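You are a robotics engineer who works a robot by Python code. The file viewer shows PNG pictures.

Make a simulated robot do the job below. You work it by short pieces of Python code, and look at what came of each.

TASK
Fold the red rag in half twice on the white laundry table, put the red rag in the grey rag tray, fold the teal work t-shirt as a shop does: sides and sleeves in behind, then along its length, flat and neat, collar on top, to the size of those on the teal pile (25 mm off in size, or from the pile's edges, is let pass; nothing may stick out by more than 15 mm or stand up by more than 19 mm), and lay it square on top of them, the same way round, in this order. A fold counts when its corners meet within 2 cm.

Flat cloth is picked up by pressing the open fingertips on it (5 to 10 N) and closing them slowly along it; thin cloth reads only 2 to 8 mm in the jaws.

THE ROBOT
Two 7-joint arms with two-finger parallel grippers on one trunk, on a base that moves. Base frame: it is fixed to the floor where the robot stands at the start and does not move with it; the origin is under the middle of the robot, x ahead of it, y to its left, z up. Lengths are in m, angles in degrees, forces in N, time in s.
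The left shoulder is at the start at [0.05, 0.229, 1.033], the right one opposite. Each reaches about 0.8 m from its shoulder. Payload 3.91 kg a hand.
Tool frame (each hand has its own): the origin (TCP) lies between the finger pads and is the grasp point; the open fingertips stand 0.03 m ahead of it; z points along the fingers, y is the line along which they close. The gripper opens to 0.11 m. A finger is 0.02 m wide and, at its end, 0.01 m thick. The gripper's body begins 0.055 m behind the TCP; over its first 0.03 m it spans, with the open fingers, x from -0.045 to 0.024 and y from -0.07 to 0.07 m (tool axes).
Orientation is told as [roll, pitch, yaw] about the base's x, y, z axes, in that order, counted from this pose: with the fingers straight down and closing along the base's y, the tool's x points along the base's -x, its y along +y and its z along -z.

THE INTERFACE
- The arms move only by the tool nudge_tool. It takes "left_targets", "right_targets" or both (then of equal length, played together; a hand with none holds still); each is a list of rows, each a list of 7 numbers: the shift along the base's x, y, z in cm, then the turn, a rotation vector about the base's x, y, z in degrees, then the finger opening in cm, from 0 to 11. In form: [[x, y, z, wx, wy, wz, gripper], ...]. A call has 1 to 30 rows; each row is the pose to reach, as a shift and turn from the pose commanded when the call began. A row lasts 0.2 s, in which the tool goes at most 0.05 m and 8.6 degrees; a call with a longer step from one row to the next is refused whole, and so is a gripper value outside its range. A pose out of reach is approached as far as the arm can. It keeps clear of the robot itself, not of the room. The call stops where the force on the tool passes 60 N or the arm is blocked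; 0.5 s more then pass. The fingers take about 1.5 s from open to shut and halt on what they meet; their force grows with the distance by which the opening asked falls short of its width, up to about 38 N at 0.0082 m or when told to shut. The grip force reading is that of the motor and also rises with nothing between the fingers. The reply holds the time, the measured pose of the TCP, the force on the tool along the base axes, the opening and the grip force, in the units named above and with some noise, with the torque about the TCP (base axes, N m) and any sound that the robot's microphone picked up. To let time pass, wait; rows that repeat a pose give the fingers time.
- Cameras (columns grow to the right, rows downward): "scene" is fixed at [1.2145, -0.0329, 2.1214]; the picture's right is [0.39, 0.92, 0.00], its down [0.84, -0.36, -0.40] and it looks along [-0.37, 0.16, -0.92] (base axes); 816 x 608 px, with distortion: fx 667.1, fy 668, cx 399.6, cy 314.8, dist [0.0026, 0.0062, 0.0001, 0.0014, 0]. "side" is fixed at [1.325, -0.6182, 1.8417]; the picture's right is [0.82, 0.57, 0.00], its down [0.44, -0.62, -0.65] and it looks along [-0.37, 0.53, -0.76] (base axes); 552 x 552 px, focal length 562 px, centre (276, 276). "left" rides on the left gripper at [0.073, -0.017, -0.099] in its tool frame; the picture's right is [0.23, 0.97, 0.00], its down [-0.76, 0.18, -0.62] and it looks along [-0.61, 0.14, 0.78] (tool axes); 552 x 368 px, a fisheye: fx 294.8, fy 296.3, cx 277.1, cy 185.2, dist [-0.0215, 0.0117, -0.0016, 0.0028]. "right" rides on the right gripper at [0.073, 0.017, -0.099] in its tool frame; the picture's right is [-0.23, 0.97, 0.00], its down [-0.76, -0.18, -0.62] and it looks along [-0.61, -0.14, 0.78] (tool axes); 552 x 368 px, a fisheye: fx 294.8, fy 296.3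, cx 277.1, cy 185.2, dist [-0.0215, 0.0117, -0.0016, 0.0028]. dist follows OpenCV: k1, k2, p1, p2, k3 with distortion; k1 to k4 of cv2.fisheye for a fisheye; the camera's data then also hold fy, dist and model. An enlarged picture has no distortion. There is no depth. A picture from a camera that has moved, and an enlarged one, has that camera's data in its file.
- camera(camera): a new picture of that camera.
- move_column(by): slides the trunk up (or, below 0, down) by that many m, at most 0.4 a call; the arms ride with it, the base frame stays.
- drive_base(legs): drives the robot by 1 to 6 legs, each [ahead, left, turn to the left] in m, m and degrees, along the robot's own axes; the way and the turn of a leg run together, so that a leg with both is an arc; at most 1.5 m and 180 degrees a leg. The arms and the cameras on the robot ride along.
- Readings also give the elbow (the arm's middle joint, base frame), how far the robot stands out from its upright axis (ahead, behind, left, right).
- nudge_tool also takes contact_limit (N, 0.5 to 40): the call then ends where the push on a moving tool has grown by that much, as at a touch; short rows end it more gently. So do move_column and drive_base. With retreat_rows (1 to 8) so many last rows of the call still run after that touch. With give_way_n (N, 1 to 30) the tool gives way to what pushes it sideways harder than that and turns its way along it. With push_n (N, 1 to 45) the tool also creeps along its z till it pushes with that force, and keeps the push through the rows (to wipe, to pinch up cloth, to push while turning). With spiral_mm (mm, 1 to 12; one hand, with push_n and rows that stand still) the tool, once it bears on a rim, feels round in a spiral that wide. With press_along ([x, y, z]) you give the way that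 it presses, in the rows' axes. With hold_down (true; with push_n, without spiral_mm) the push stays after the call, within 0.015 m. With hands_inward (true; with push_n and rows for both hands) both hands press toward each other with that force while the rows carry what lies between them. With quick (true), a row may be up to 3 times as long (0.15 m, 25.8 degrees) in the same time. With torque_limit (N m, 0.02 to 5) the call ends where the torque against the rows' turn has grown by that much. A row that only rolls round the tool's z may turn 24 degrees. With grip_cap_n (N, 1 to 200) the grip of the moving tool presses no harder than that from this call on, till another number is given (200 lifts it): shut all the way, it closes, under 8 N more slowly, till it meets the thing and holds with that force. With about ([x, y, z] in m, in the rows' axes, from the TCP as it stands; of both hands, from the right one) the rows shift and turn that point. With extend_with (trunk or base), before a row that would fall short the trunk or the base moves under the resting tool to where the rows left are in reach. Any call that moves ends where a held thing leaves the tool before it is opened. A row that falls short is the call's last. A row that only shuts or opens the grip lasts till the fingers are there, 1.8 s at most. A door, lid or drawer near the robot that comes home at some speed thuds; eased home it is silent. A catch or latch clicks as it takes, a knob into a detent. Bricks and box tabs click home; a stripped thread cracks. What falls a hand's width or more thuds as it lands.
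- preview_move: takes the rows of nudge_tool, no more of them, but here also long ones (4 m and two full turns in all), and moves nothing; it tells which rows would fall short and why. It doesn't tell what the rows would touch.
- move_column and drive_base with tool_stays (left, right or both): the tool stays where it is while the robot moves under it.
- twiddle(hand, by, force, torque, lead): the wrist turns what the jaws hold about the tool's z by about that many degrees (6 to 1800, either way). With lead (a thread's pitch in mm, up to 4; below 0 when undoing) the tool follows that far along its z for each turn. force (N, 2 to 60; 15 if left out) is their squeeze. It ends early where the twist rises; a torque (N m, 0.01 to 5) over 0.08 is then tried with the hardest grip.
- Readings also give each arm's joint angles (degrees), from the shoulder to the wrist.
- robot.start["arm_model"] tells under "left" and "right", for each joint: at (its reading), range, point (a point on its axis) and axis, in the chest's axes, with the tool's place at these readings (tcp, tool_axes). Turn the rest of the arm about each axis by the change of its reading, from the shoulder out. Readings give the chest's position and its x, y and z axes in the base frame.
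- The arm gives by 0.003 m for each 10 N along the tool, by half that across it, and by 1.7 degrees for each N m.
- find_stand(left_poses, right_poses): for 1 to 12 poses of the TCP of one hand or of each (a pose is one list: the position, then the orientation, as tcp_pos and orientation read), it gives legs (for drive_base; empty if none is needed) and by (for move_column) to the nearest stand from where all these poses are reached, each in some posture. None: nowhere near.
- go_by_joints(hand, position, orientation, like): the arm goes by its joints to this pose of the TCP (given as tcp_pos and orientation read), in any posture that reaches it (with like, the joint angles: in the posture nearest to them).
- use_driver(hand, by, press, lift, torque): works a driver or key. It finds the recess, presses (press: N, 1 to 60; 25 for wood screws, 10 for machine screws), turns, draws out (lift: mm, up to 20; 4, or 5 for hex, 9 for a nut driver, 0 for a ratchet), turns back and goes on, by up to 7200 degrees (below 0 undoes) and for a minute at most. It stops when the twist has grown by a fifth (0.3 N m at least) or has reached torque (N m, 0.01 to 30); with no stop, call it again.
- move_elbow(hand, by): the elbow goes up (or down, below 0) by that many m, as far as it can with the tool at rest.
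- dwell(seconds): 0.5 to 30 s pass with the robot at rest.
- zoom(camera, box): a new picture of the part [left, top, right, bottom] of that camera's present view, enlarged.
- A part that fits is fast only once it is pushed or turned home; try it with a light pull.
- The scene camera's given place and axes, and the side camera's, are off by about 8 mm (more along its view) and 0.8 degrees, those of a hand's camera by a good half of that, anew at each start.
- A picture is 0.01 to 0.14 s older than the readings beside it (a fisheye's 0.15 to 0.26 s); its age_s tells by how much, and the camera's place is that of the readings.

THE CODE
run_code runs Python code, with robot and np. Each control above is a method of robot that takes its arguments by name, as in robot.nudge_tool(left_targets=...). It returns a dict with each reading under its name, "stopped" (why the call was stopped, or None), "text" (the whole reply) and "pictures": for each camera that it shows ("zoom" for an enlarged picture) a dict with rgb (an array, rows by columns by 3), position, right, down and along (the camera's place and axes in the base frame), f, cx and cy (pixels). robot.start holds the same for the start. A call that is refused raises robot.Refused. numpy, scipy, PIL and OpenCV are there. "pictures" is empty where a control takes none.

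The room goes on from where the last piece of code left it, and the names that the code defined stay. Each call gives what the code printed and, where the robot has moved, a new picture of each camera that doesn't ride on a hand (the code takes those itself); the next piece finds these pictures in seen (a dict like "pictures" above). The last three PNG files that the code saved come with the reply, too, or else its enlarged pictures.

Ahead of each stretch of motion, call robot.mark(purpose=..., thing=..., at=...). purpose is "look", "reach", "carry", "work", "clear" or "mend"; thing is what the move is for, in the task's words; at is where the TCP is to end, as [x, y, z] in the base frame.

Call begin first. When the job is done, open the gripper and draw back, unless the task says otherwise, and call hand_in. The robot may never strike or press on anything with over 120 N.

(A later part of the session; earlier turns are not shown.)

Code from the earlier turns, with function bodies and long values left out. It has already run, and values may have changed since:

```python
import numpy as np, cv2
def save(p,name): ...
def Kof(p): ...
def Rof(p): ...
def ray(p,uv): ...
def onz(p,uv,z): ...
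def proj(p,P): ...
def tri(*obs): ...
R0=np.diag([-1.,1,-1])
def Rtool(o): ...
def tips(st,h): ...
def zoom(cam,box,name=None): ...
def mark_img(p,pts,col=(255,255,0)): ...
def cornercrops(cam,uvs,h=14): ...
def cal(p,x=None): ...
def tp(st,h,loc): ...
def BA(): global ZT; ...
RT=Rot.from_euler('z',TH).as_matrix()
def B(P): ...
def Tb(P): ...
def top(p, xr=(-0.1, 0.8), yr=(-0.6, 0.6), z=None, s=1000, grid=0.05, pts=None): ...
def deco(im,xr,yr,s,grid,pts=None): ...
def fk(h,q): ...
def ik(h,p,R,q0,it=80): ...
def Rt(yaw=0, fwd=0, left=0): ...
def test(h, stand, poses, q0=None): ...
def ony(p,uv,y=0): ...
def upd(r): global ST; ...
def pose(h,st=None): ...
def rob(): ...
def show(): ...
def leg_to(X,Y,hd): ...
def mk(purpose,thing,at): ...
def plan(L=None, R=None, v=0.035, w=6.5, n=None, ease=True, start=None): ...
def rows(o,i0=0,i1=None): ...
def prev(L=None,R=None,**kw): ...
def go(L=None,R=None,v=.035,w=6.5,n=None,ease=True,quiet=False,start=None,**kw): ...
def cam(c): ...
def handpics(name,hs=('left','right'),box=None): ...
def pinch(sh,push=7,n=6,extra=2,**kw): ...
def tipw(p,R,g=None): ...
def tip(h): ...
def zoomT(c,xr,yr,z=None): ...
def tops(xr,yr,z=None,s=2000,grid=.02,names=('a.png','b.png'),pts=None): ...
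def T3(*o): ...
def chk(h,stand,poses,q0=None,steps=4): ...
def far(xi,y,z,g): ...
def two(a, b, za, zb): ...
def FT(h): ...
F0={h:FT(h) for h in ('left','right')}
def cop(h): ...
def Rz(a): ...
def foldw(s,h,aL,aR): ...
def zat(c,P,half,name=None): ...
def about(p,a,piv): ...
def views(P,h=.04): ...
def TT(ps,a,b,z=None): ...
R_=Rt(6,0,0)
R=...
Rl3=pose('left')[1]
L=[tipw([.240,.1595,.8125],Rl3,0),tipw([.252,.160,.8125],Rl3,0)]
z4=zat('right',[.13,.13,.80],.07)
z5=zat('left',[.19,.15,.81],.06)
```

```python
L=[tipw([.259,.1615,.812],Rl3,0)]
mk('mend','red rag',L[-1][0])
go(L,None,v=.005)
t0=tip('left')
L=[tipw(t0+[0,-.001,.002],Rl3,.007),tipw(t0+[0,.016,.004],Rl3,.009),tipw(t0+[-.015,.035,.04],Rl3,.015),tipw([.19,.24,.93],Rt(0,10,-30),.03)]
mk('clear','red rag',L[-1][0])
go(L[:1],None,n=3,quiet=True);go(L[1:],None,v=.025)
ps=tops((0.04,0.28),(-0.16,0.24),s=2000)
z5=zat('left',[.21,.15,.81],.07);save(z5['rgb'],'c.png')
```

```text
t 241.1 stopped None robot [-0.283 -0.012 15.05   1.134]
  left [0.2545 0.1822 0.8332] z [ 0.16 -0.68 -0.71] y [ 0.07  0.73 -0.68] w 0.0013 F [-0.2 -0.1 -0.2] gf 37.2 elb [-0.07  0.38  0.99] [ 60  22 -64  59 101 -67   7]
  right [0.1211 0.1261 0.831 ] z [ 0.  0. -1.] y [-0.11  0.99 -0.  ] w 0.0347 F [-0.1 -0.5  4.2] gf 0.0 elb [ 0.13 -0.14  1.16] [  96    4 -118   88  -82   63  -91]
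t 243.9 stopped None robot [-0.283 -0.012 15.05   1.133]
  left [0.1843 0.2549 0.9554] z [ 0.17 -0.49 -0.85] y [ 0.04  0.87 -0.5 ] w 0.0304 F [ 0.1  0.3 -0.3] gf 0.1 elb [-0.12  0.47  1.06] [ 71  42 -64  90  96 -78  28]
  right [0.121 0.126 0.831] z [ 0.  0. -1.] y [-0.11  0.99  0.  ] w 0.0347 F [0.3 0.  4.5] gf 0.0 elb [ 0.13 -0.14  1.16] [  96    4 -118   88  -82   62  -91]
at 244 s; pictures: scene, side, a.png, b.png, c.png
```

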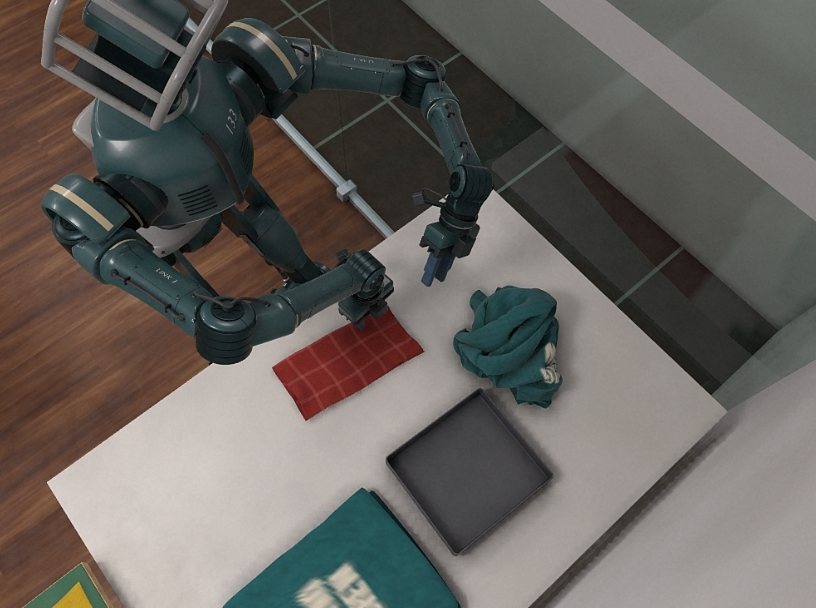

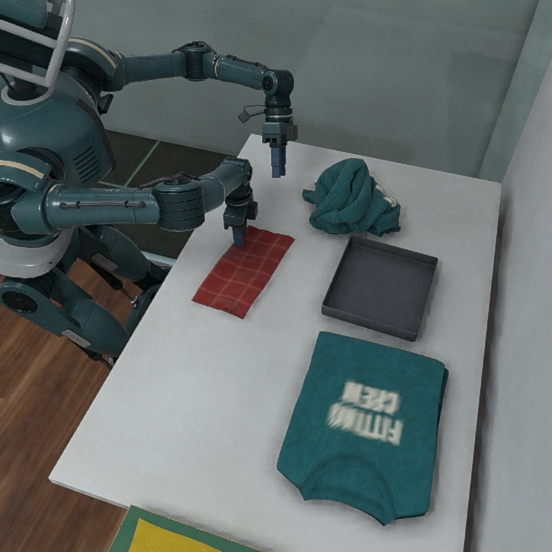

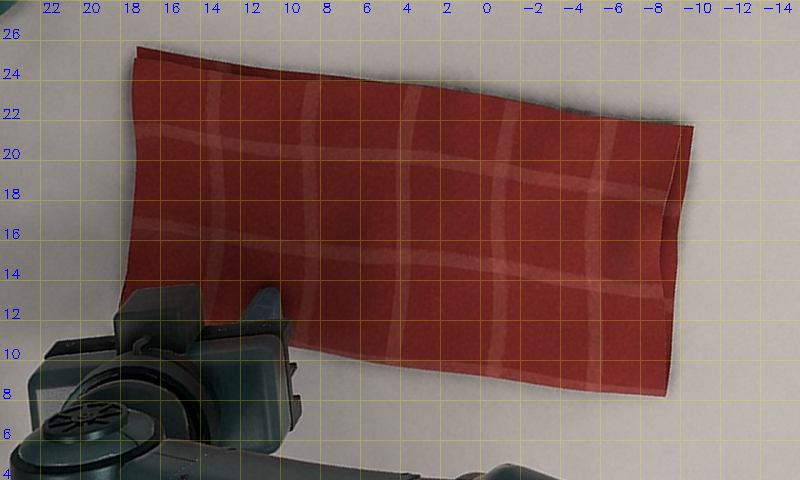

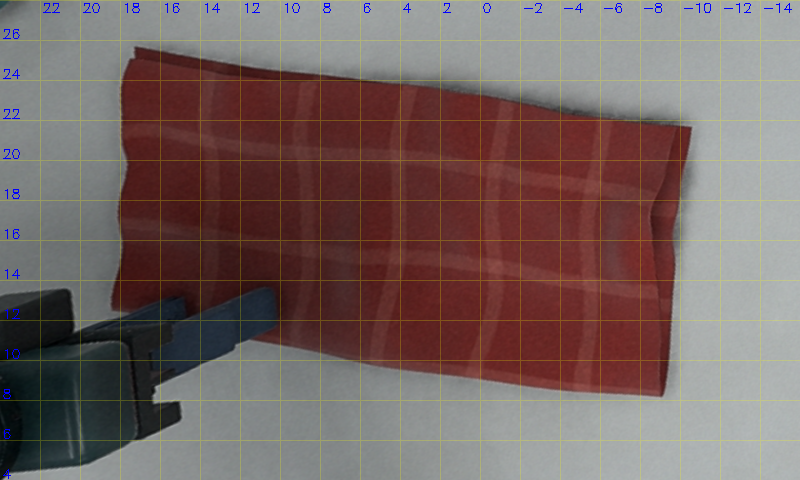

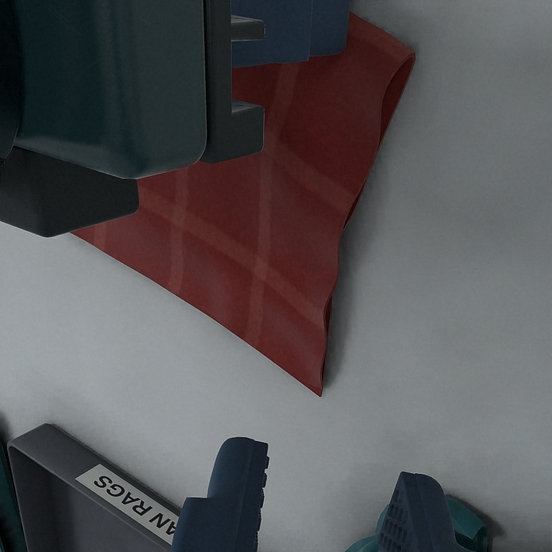

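```python
R_=Rt(-7,0,0)
R=[tipw([.122,.124,.818],Rt(6,0,0),.035),tipw([.145,.08,.836],Rt(0,0,0),.037),tipw([.166,.043,.82],R_,.038),tipw([.166,.042,.8035],R_,.038)]
mk('reach','red rag',R[-1][0])
go(None,R,v=.025)
F0['right']=FT('right')
r=upd(robot.nudge_tool(right_targets=[[0,0,0,0,0,0,3.8]]*3,push_n=7,hold_down=True));show();print(cop('right'))
ps=tops((0.04,0.28),(-0.16,0.24),s=2000)
z4=zat('right',[.166,.04,.80],.09);save(z4['rgb'],'c.png')
```

```text
t 245.7 stopped None robot [-0.283 -0.012 15.05   1.134]
  left [0.1856 0.2552 0.9551] z [ 0.17 -0.5  -0.85] y [ 0.05  0.87 -0.5 ] w 0.0304 F [-0.   0.3 -0.1] gf 0.1 elb [-0.12  0.47  1.06] [ 70  42 -64  89  97 -78  28]
  right [0.1662 0.0411 0.8314] z [-0.  0. -1.] y [0.12 0.99 0.  ] w 0.038 F [-0.   0.5  1.3] gf 0.0 elb [ 0.13 -0.22  1.17] [  98   18 -122   95  -83   60  -86]
t 246.6 stopped None robot [-0.283 -0.012 15.05   1.134]
  left [0.1851 0.2549 0.9554] z [ 0.17 -0.5  -0.85] y [ 0.05  0.87 -0.5 ] w 0.0304 F [-0.   0.2 -0.4] gf 0.1 elb [-0.12  0.47  1.06] [ 70  42 -64  89  96 -78  28]
  right [0.1661 0.0413 0.831 ] z [ 0.  0. -1.] y [0.12 0.99 0.  ] w 0.038 F [-0.7 -0.6  6.7] gf 0.0 elb [ 0.13 -0.22  1.17] [  98   18 -122   95  -84   60  -86]
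(np.float64(-0.0006), np.float64(5.4))
at 247 s; pictures: scene, side, a.png, b.png, c.png
```

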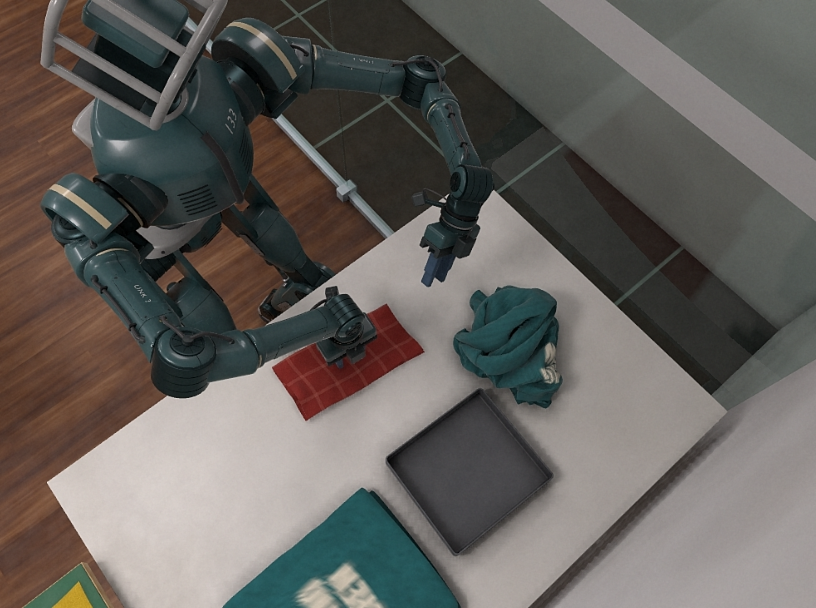

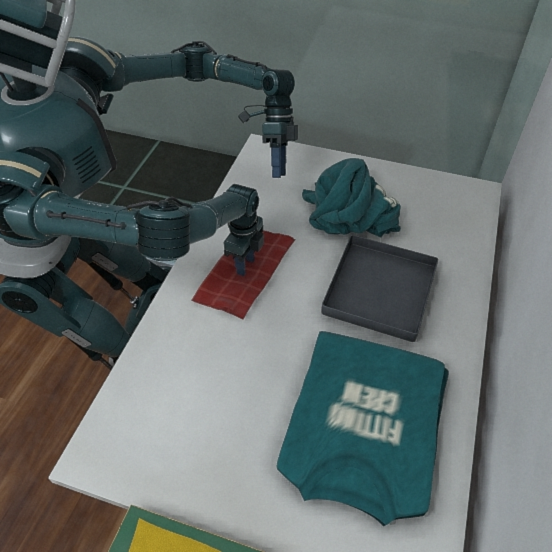

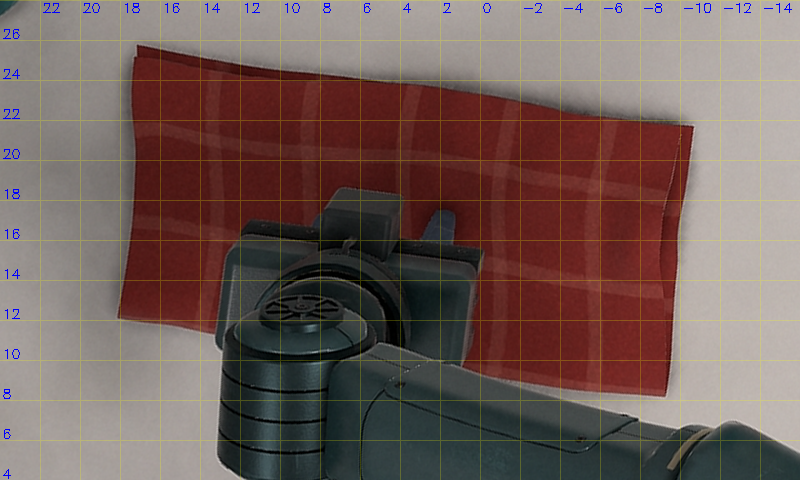

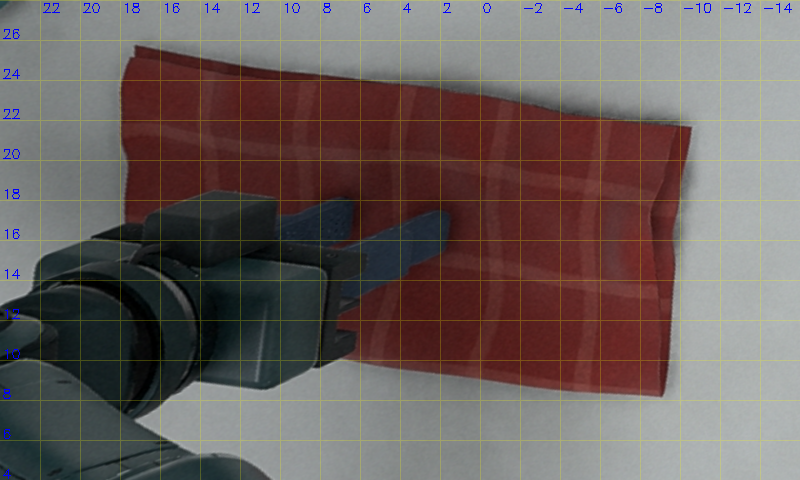

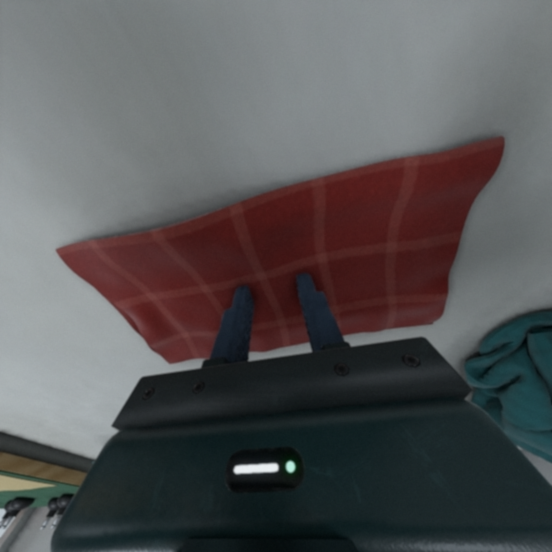

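```python
mk('work','red rag',[.166,.041,.831])
pinch({'right':[0,0,0]},push=8,n=7)
z4=zat('right',[.166,.04,.80],.09)
mk('work','red rag',[.166,.041,.89])
go(None,[tipw([.166,.041,.86],R_,0)],v=.015)
ps=tops((0.04,0.28),(-0.16,0.24),s=2000)
z6=zat('right',[.166,.04,.83],.1);z5=zat('left',[.166,.04,.83],.1);save(np.hstack([z4['rgb'],z6['rgb'],z5['rgb']]),'c.png')
```

```text
t 250.0 stopped None robot [-0.283 -0.012 15.05   1.134]
  left [0.1846 0.255  0.9556] z [ 0.17 -0.5  -0.85] y [ 0.05  0.87 -0.5 ] w 0.0304 F [ 0.1  0.2 -0.3] gf 0.1 elb [-0.12  0.47  1.06] [ 70  42 -64  89  97 -78  28]
  right [0.1665 0.0417 0.831 ] z [ 0.  0. -1.] y [0.12 0.99 0.  ] w 0.0026 F [0.  0.1 7.9] gf 38.4 elb [ 0.13 -0.22  1.17] [  98   18 -122   95  -84   60  -86]
t 251.3 stopped None robot [-0.283 -0.012 15.05   1.134]
  left [0.185  0.2551 0.9554] z [ 0.17 -0.5  -0.85] y [ 0.05  0.87 -0.5 ] w 0.0304 F [ 0.2  0.2 -0.1] gf 0.1 elb [-0.12  0.47  1.06] [ 70  42 -64  89  97 -78  28]
  right [0.166  0.0399 0.8868] z [ 0.  0. -1.] y [0.12 0.99 0.  ] w 0.0026 F [-0.2  0.3 -0.6] gf 38.0 elb [ 0.13 -0.23  1.2 ] [ 104   21 -118   98  -79   66  -86]
at 251 s; pictures: scene, side, a.png, b.png, c.png
```

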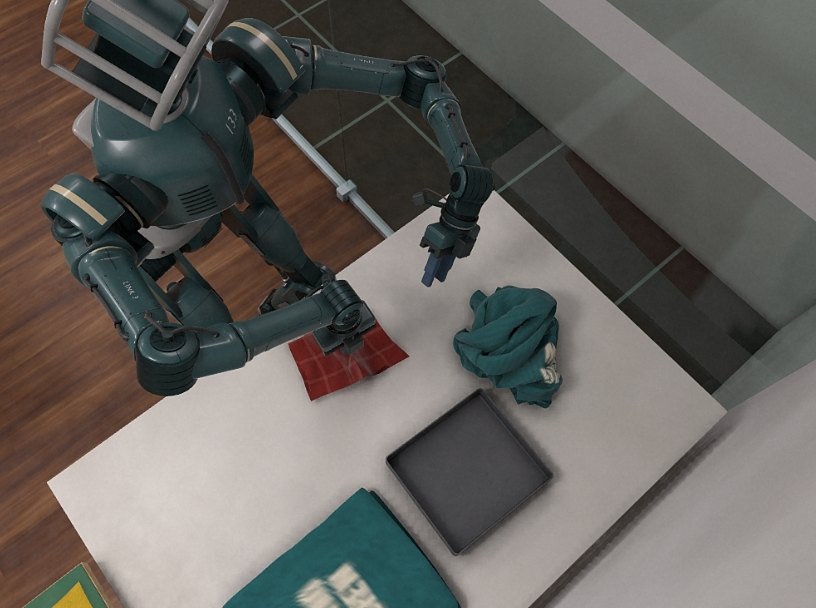

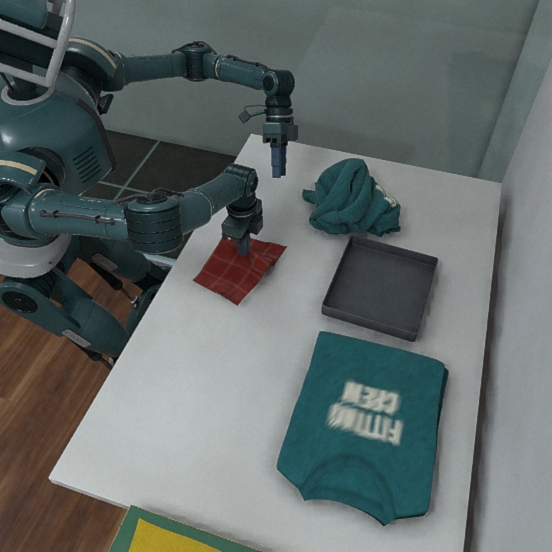

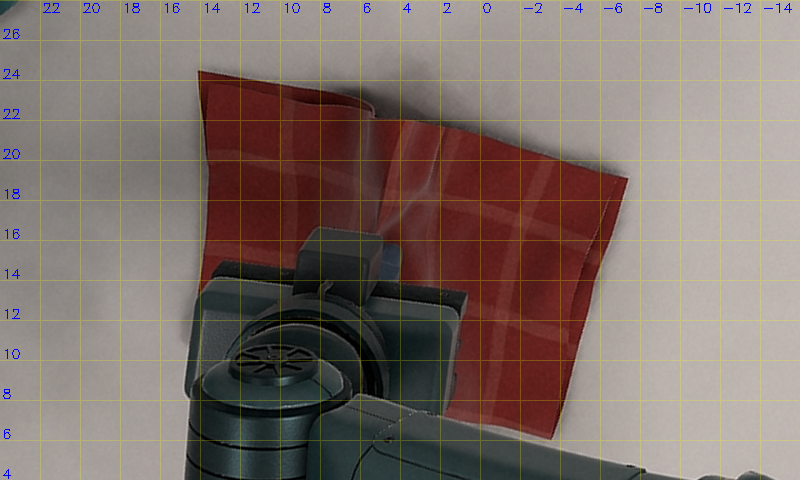

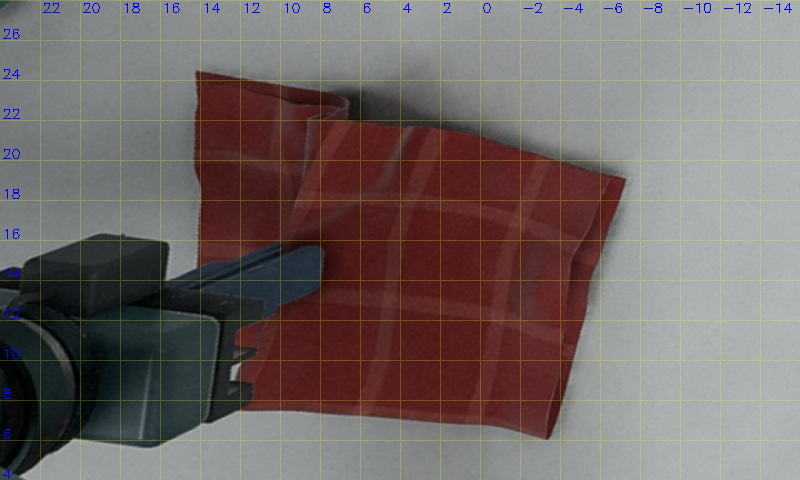

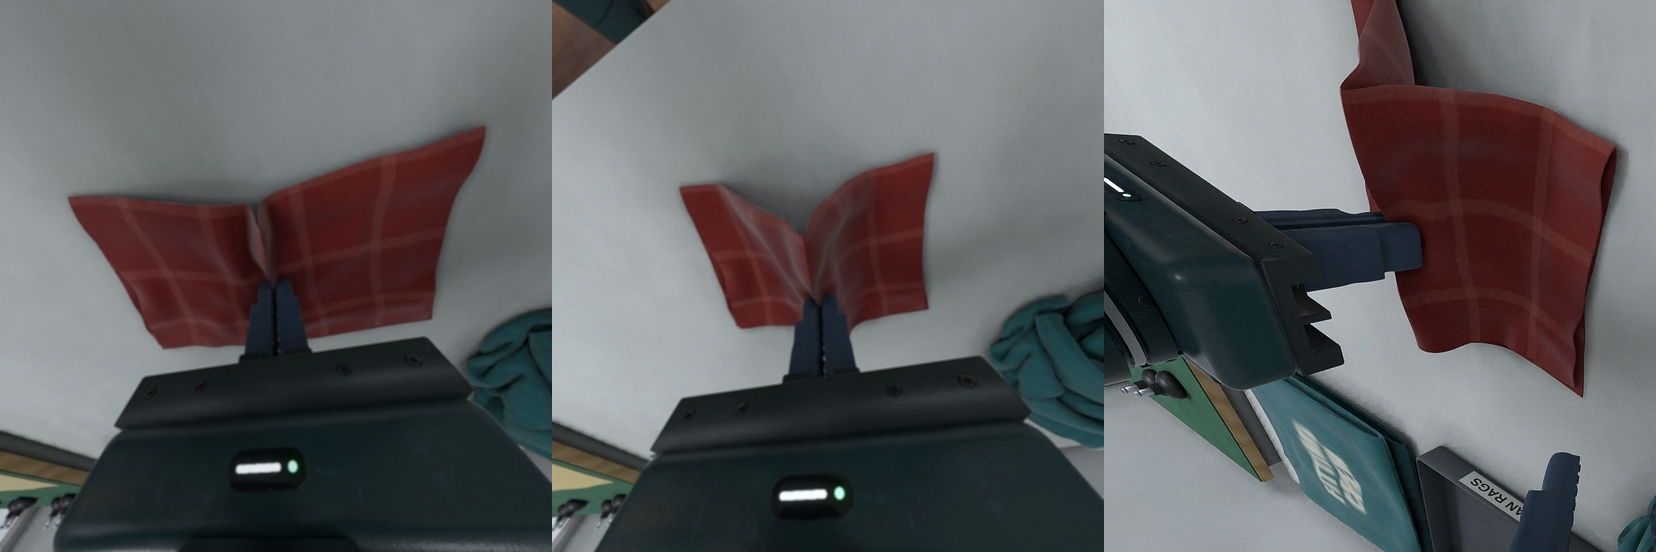

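```python
mk('work','red rag',[.166,.05,.98])
go(None,[tipw([.167,.045,.91],Rt(-7,4,0),0),tipw([.168,.05,.95],Rt(-7,6,0),0)],v=.018)
def views2(P,h=.1):
    z1=zat('side',P,h);z2=zat('scene',P,h);z5=zat('left',P,h*.9);z4=zat('right',P,h*.9)
    save(z1['rgb'],'a.png');save(z2['rgb'],'b.png');save(np.hstack([z5['rgb'],z4['rgb']]),'c.png');return z1,z2,z5,z4
z1,z2,z5,z4=views2([.168,.05,.88],.12)
```

```text
t 253.2 stopped None robot [-0.283 -0.012 15.05   1.134]
  left [0.185  0.2552 0.9552] z [ 0.17 -0.5  -0.85] y [ 0.05  0.87 -0.5 ] w 0.0304 F [-0.   0.2 -0.4] gf 0.1 elb [-0.12  0.47  1.06] [ 70  42 -64  89  97 -78  28]
  right [0.1635 0.0504 0.9793] z [ 0.1 -0.  -1. ] y [0.12 0.99 0.01] w 0.0026 F [-0.1  0.2 -0.8] gf 38.2 elb [ 0.11 -0.24  1.25] [ 114   20 -113  101  -75   73  -84]
at 255 s; pictures: scene, side, a.png, b.png, c.png
```

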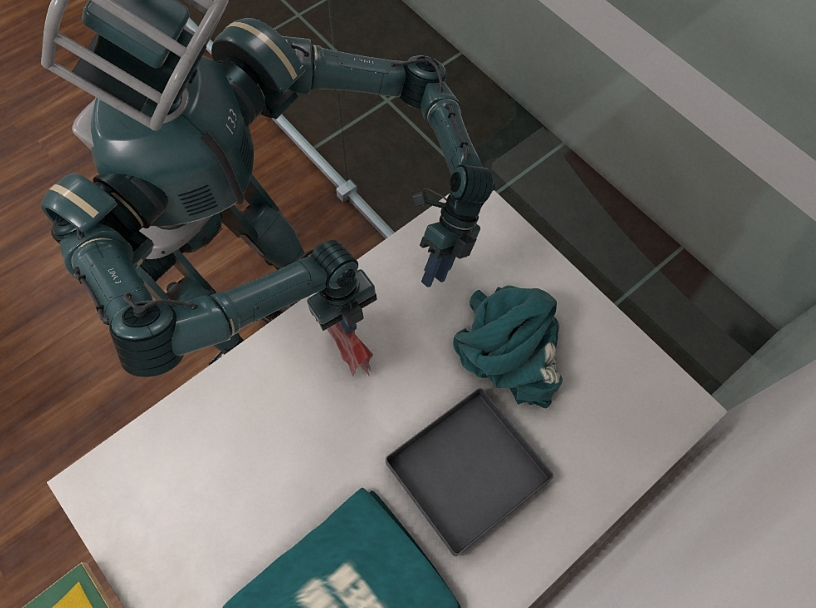

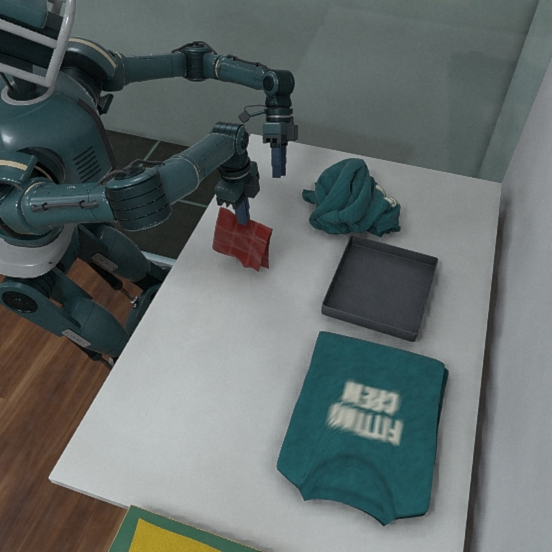

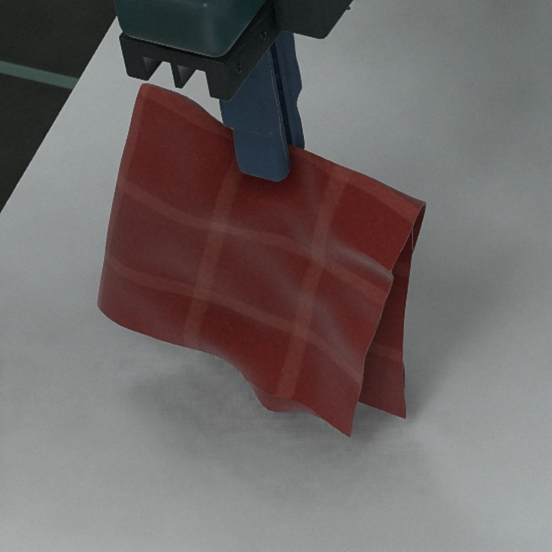

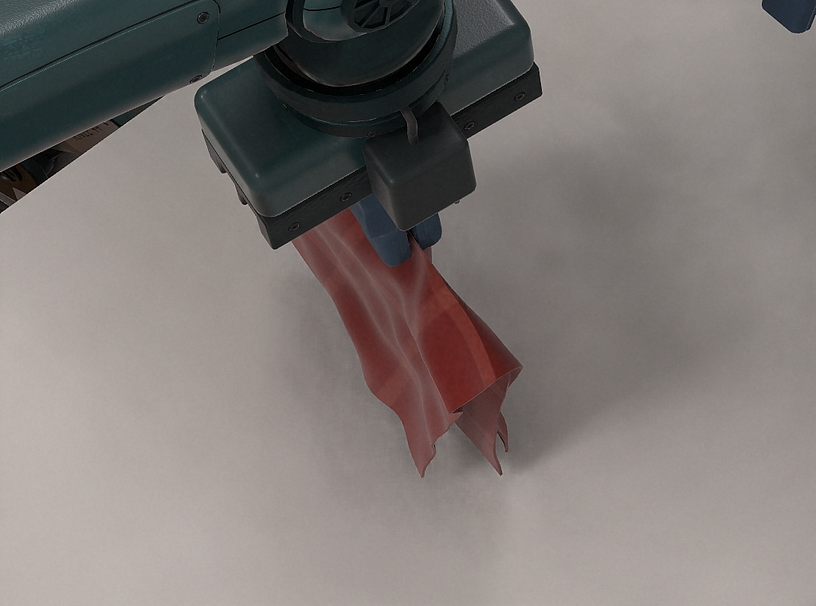

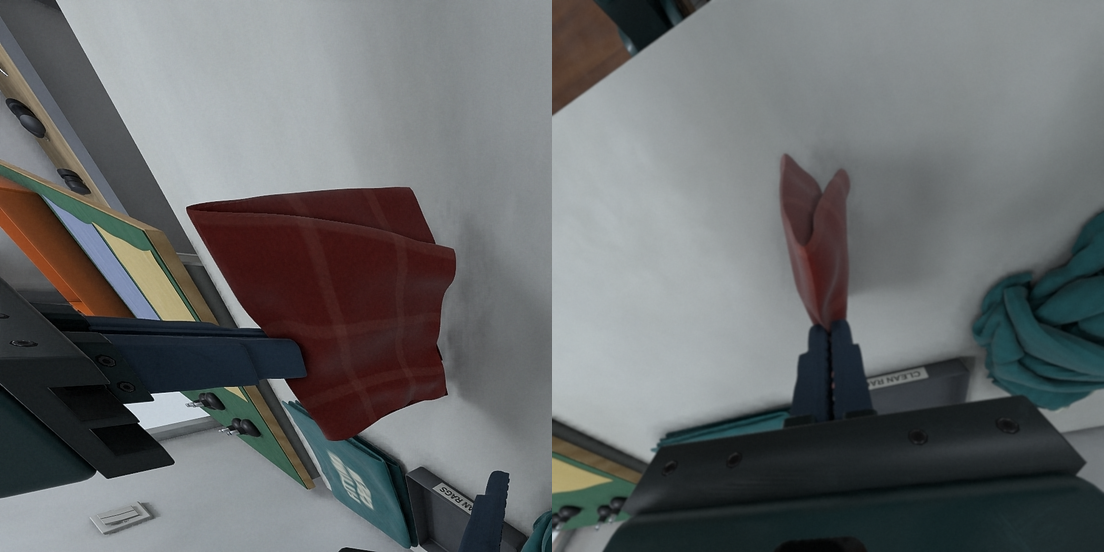

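```python
print('R pair',T3((z1,(351,436)),(z2,(422,477))))
print('L pair',T3((z1,(406,418)),(z2,(501,475))),T3((z1,(406,418)),(z5,(447,396))),T3((z1,(406,418)),(z2,(507,452))))
print('far top',T3((z1,(425,204)),(z2,(521,368))))
print('near top',T3((z1,(143,85)),(z5,(188,207))))
print('near R bottom',T3((z1,(100,306)),(z5,(410,187))))
print('near L bottom',T3((z4,(843-552,170)),(z5,(454,249))))
```

```text
R pair (array([0.2118, 0.019 , 0.8236]), array([0., 0.]))
L pair (array([0.2281, 0.0464, 0.8113]), array([0.0001, 0.0001])) (array([0.2284, 0.0486, 0.8093]), array([0.0012, 0.0012])) (array([0.2217, 0.0567, 0.7994]), array([0.0028, 0.0028]))
far top (array([0.2356, 0.0535, 0.9415]), array([0.0004, 0.0004]))
near top (array([0.1087, 0.0591, 0.9675]), array([0.0009, 0.0009]))
near R bottom (array([0.0805, 0.0501, 0.832 ]), array([0.0008, 0.0008]))
near L bottom (array([0.1031, 0.09  , 0.8319]), array([0.0006, 0.0006]))
at 255 s; pictures: none, as the robot has not moved
```

```python
def Rl_(yaw,left,fwd=0): return Rz(yaw)@Rt(0,0,left)@R0.T@Rt(0,fwd,0)
R=[tipw([.166,.02,.942],Rl_(-6,15,6),0),tipw([.162,-.028,.905],Rl_(-6,31,5),0),tipw([.157,-.073,.865],Rl_(-6,43,3),0),tipw([.153,-.112,.833],Rl_(-6,49,1),0),tipw([.151,-.128,.82],Rl_(-6,50,0),0)]
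r=prev(None,R,v=.018)
mk('work','red rag',R[-1][0])
go(None,R,v=.018)
ps=tops((0.04,0.28),(-0.22,0.12),s=2400)
z4=zat('right',[.16,-.06,.80],.1);z5=zat('left',[.16,-.06,.80],.1);save(np.hstack([z5['rgb'],z4['rgb']]),'c.png')
```

```text
17 rows; every row is in reach
t 258.5 stopped None robot [-0.283 -0.012 15.05   1.134]
  left [0.1851 0.2552 0.9552] z [ 0.17 -0.5  -0.85] y [ 0.05  0.87 -0.5 ] w 0.0304 F [0.1 0.3 0. ] gf 0.1 elb [-0.12  0.47  1.06] [ 70  42 -64  89  97 -78  28]
  right [ 0.1497 -0.1506  0.8402] z [ 0.09  0.76 -0.64] y [0.06 0.64 0.77] w 0.0026 F [-0.4  0.5 -0.3] gf 38.1 elb [-0.03 -0.49  1.11] [  80   81 -114  115  -49   26 -166]
at 258 s; pictures: scene, side, a.png, b.png, c.png
```

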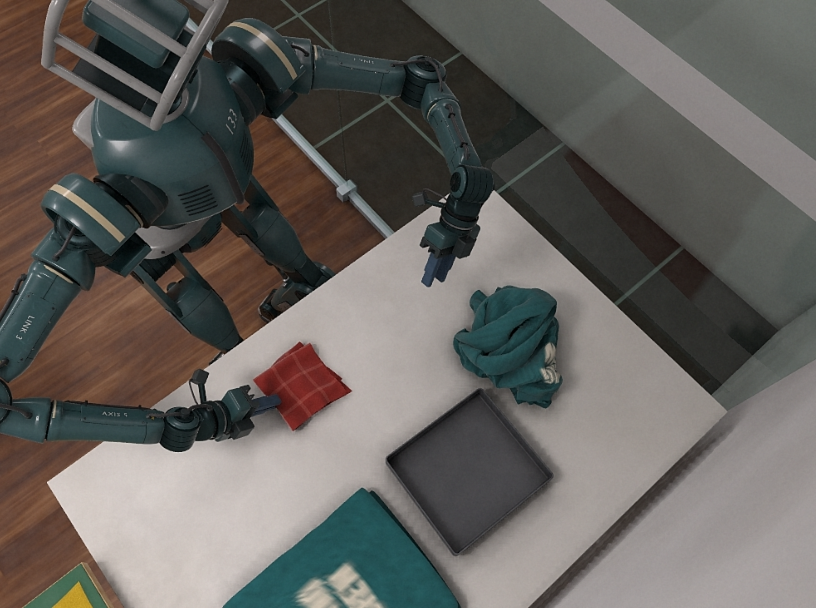

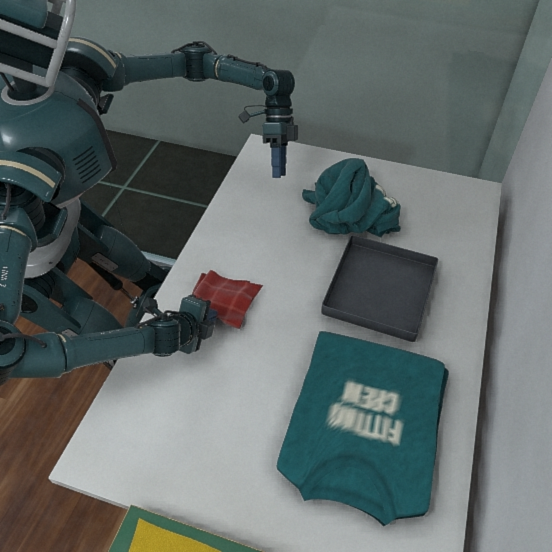

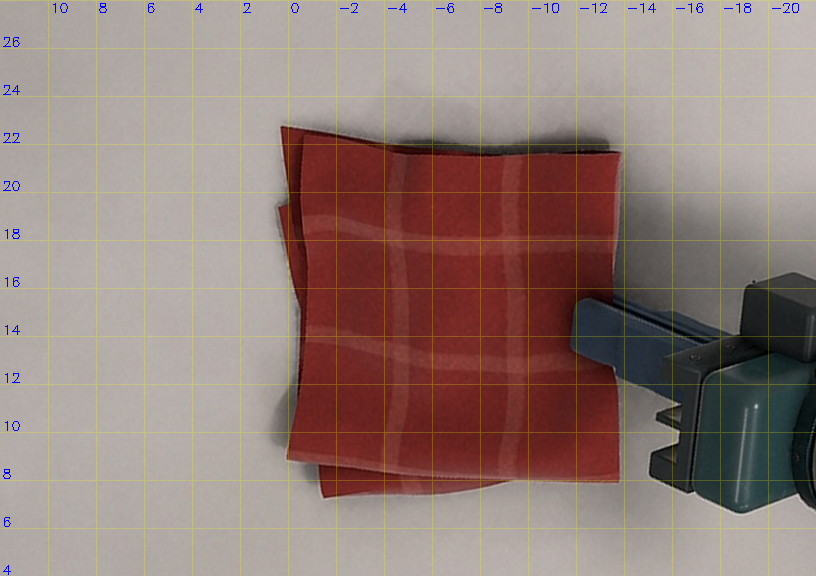

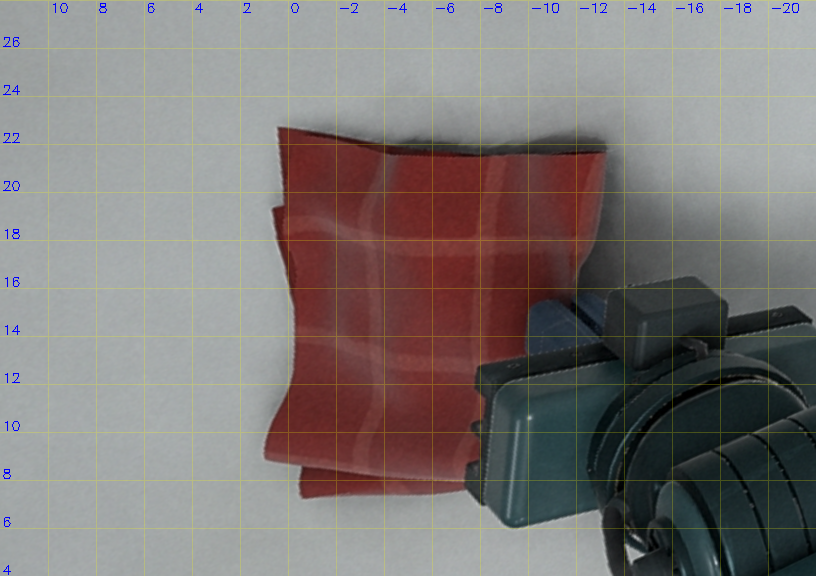

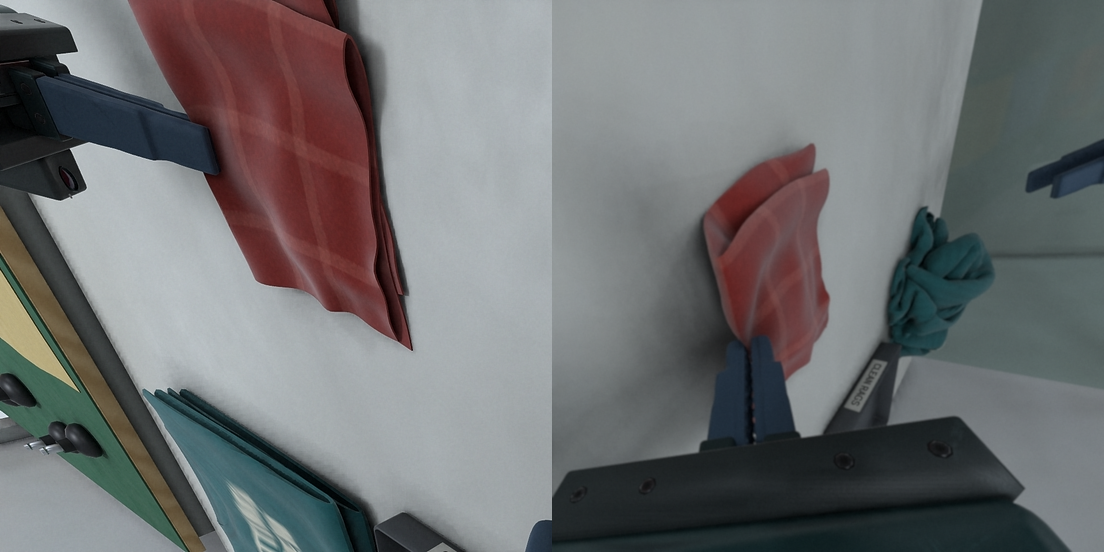

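```python
for yaw in (50,60,70,80,90):
    for pos in ([.15,.0,1.04],[.12,-.03,1.04],[.2,.0,1.04]):
        Rg=Rz(yaw)@Rt(0,6,0)
        e,m,q,el=chk('right',rob(),[tipw([.155,-.08,.88],Rl_(-6,35,3))[:2],tipw([.16,-.03,.97],Rl_(10,10,5))[:2],tipw(pos,Rg)[:2]])
        print(yaw,pos,round(e,4),round(m),q.round(),el[-1].round(2))
R=[tipw([.154,-.10,.855],Rl_(-6,43,2),0),tipw([.157,-.06,.92],Rl_(-4,25,4),0),tipw([.16,-.02,.99],Rl_(20,6,6),0),tipw([.16,0,1.04],Rz(70)@Rt(0,6,0),0)]
r=prev(None,R)
```

```text
50 [0.15, 0.0, 1.04] 0.0001 7 [ 147.   21. -136.  108.  -43.   59. -161.] [ 0.02 -0.27  1.37]
50 [0.12, -0.03, 1.04] 0.0001 7 [ 151.   27. -137.  117.  -46.   59. -158.] [ 0.   -0.3   1.37]
50 [0.2, 0.0, 1.04] 0.0002 5 [ 140.   21. -136.   98.  -45.   63. -167.] [ 0.04 -0.27  1.35]
60 [0.15, 0.0, 1.04] 0.0003 3 [ 144.   24. -133.  108.  -47.   62. -169.] [ 0.03 -0.28  1.36]
60 [0.12, -0.03, 1.04] 0.0002 5 [ 149.   29. -135.  117.  -47.   61. -167.] [ 0.01 -0.31  1.37]
60 [0.2, 0.0, 1.04] 0.0001 3 [ 129.   29. -120.   97.  -58.   74. -169.] [ 0.07 -0.29  1.3 ]
70 [0.15, 0.0, 1.04] 0.0001 3 [ 126.   34. -111.  107.  -63.   77. -169.] [ 0.08 -0.31  1.29]
70 [0.12, -0.03, 1.04] 0.0003 3 [ 137.   37. -120.  116.  -58.   71. -169.] [ 0.05 -0.34  1.31]
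70 [0.2, 0.0, 1.04] 0.0024 3 [  89.   31.  -66.   97.  -89.  107. -169.] [ 0.13 -0.29  1.14]
80 [0.15, 0.0, 1.04] 0.0036 3 [  86.   32.  -62.  107.  -86.  110. -169.] [ 0.13 -0.29  1.13]
80 [0.12, -0.03, 1.04] 0.0002 4 [ 100.   42.  -77.  116.  -75.   98. -168.] [ 0.11 -0.34  1.18]
80 [0.2, 0.0, 1.04] 0.0311 3 [  88.   31.  -64.  100.  -90.  109. -169.] [ 0.13 -0.29  1.13]
90 [0.15, 0.0, 1.04] 0.0318 3 [  85.   30.  -60.  109.  -87.  112. -169.] [ 0.13 -0.28  1.12]
90 [0.12, -0.03, 1.04] 0.0193 3 [  84.   36.  -58.  117.  -83.  112. -169.] [ 0.12 -0.31  1.12]
90 [0.2, 0.0, 1.04] 0.0598 3 [  87.   30.  -62.  103.  -91.  111. -169.] [ 0.13 -0.28  1.13]
21 rows; every row is in reach
at 258 s; pictures: scene, side
```

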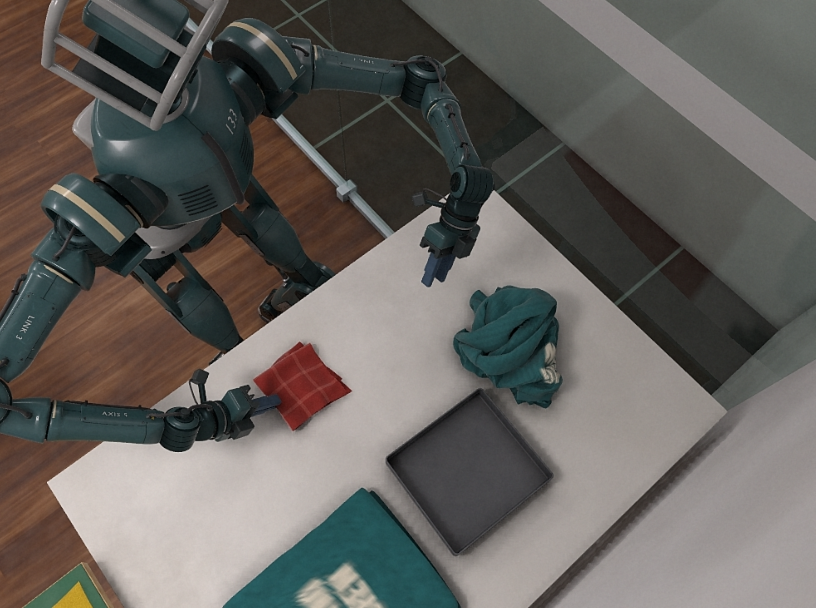

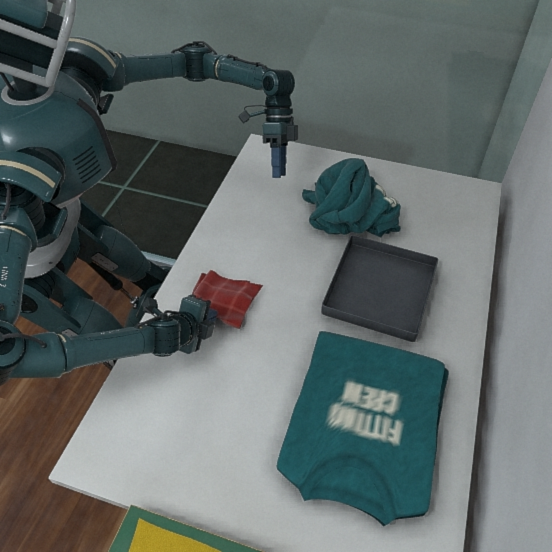

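```python
def Rdir(z,y):
    z=np.array(z,float);z/=np.linalg.norm(z);y=np.array(y,float);y-=z*(y@z);y/=np.linalg.norm(y);return np.c_[np.cross(y,z),y,z]
Rg=Rz(72)@Rt(0,6,0)
R=[tipw([.153,-.105,.85],Rl_(-6,44,2),0),tipw([.15,-.07,.92],Rl_(-4,25,4),0),tipw([.135,-.06,1.0],Rl_(25,5,6),0),tipw([.115,-.06,1.06],Rg,0)]
RL=Rz(-28)@Rt(90,0,-86)
L=[tipw([.19,.225,.94],Rt(12,8,-38),.035),tipw([.185,.19,.95],Rz(-5)@Rt(35,3,-55),.04),tipw([.18,.13,.945],Rz(-15)@Rt(65,0,-73),.05),tipw([.17,.075,.93],RL,.055)]
r=prev(L,R)
for a in (-20,-30,-40):
    print(a,chk('left',rob(),[x[:2] for x in L]+[tipw([.13,-.01,.925],Rz(a)@Rt(90,0,-88))[:2]]))
```

```text
24 rows; every row is in reach
-20 (np.float64(0.0002549315926091354), np.float64(8.052281253706141), array([ 51.4735,  10.5821, -60.2481,  63.7687, 135.4635, -81.8422,  89.626 ]), array([[-0.1148,  0.4633,  1.0543],
       [-0.0982,  0.4423,  1.0354],
       [-0.061 ,  0.3887,  1.0137],
       [-0.018 ,  0.3005,  1.0153],
       [-0.0661,  0.3251,  0.9496]]))
-30 (np.float64(0.0002549315926091354), np.float64(8.052281253706141), array([ 57.6582,   3.2173, -64.3425,  48.6048, 138.6   , -94.9416,  84.1186]), array([[-0.1148,  0.4633,  1.0543],
       [-0.0982,  0.4423,  1.0354],
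       [-0.061 ,  0.3887,  1.0137],
       [-0.018 ,  0.3005,  1.0153],
       [-0.0364,  0.2912,  0.9749]]))
-40 (np.float64(0.0002987413718546834), np.float64(5.512395405156795), array([  66.3863,   -7.7385,  -77.8707,   25.9647,  148.5048, -109.4876,   73.8976]), array([[-0.1148,  0.4633,  1.0543],
       [-0.0982,  0.4423,  1.0354],
       [-0.061 ,  0.3887,  1.0137],
       [-0.018 ,  0.3005,  1.0153],
       [-0.0074,  0.2363,  1.0155]]))
at 258 s; pictures: scene, side
```

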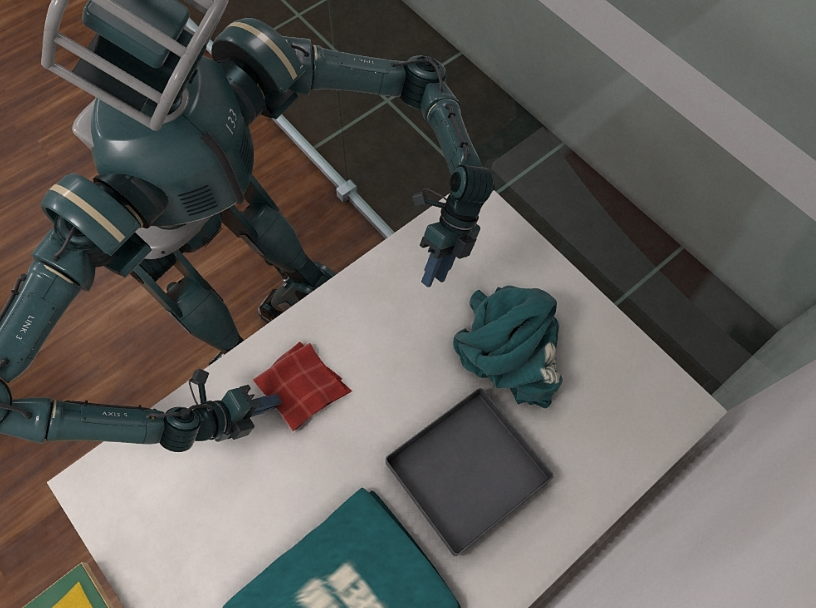

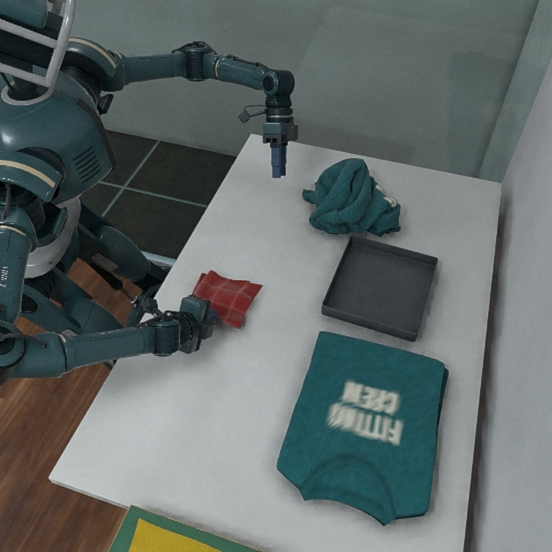

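```python
mk('mend','red rag',R[-1][0])
go(L,R)
z1,z2,z5,z4=views2([.125,-.03,.96],.11)
```

```text
t 263.7 stopped None robot [-0.283 -0.012 15.05   1.133]
  left [0.1846 0.1007 0.9325] z [-0.47 -0.88 -0.06] y [-0.88  0.47  0.  ] w 0.0551 F [ 0.2 -0.1 -0.4] gf 0.0 elb [-0.02  0.3   1.01] [  65    4  -64   31  140 -108   78]
  right [ 0.1141 -0.0634  1.0892] z [ 0.03  0.1  -1.  ] y [-0.95  0.31  0.01] w 0.0023 F [-0.1  0.3 -0.6] gf 37.9 elb [ 0.06 -0.38  1.25] [ 123   48  -99  118  -64   88 -167]
at 264 s; pictures: scene, side, a.png, b.png, c.png
```

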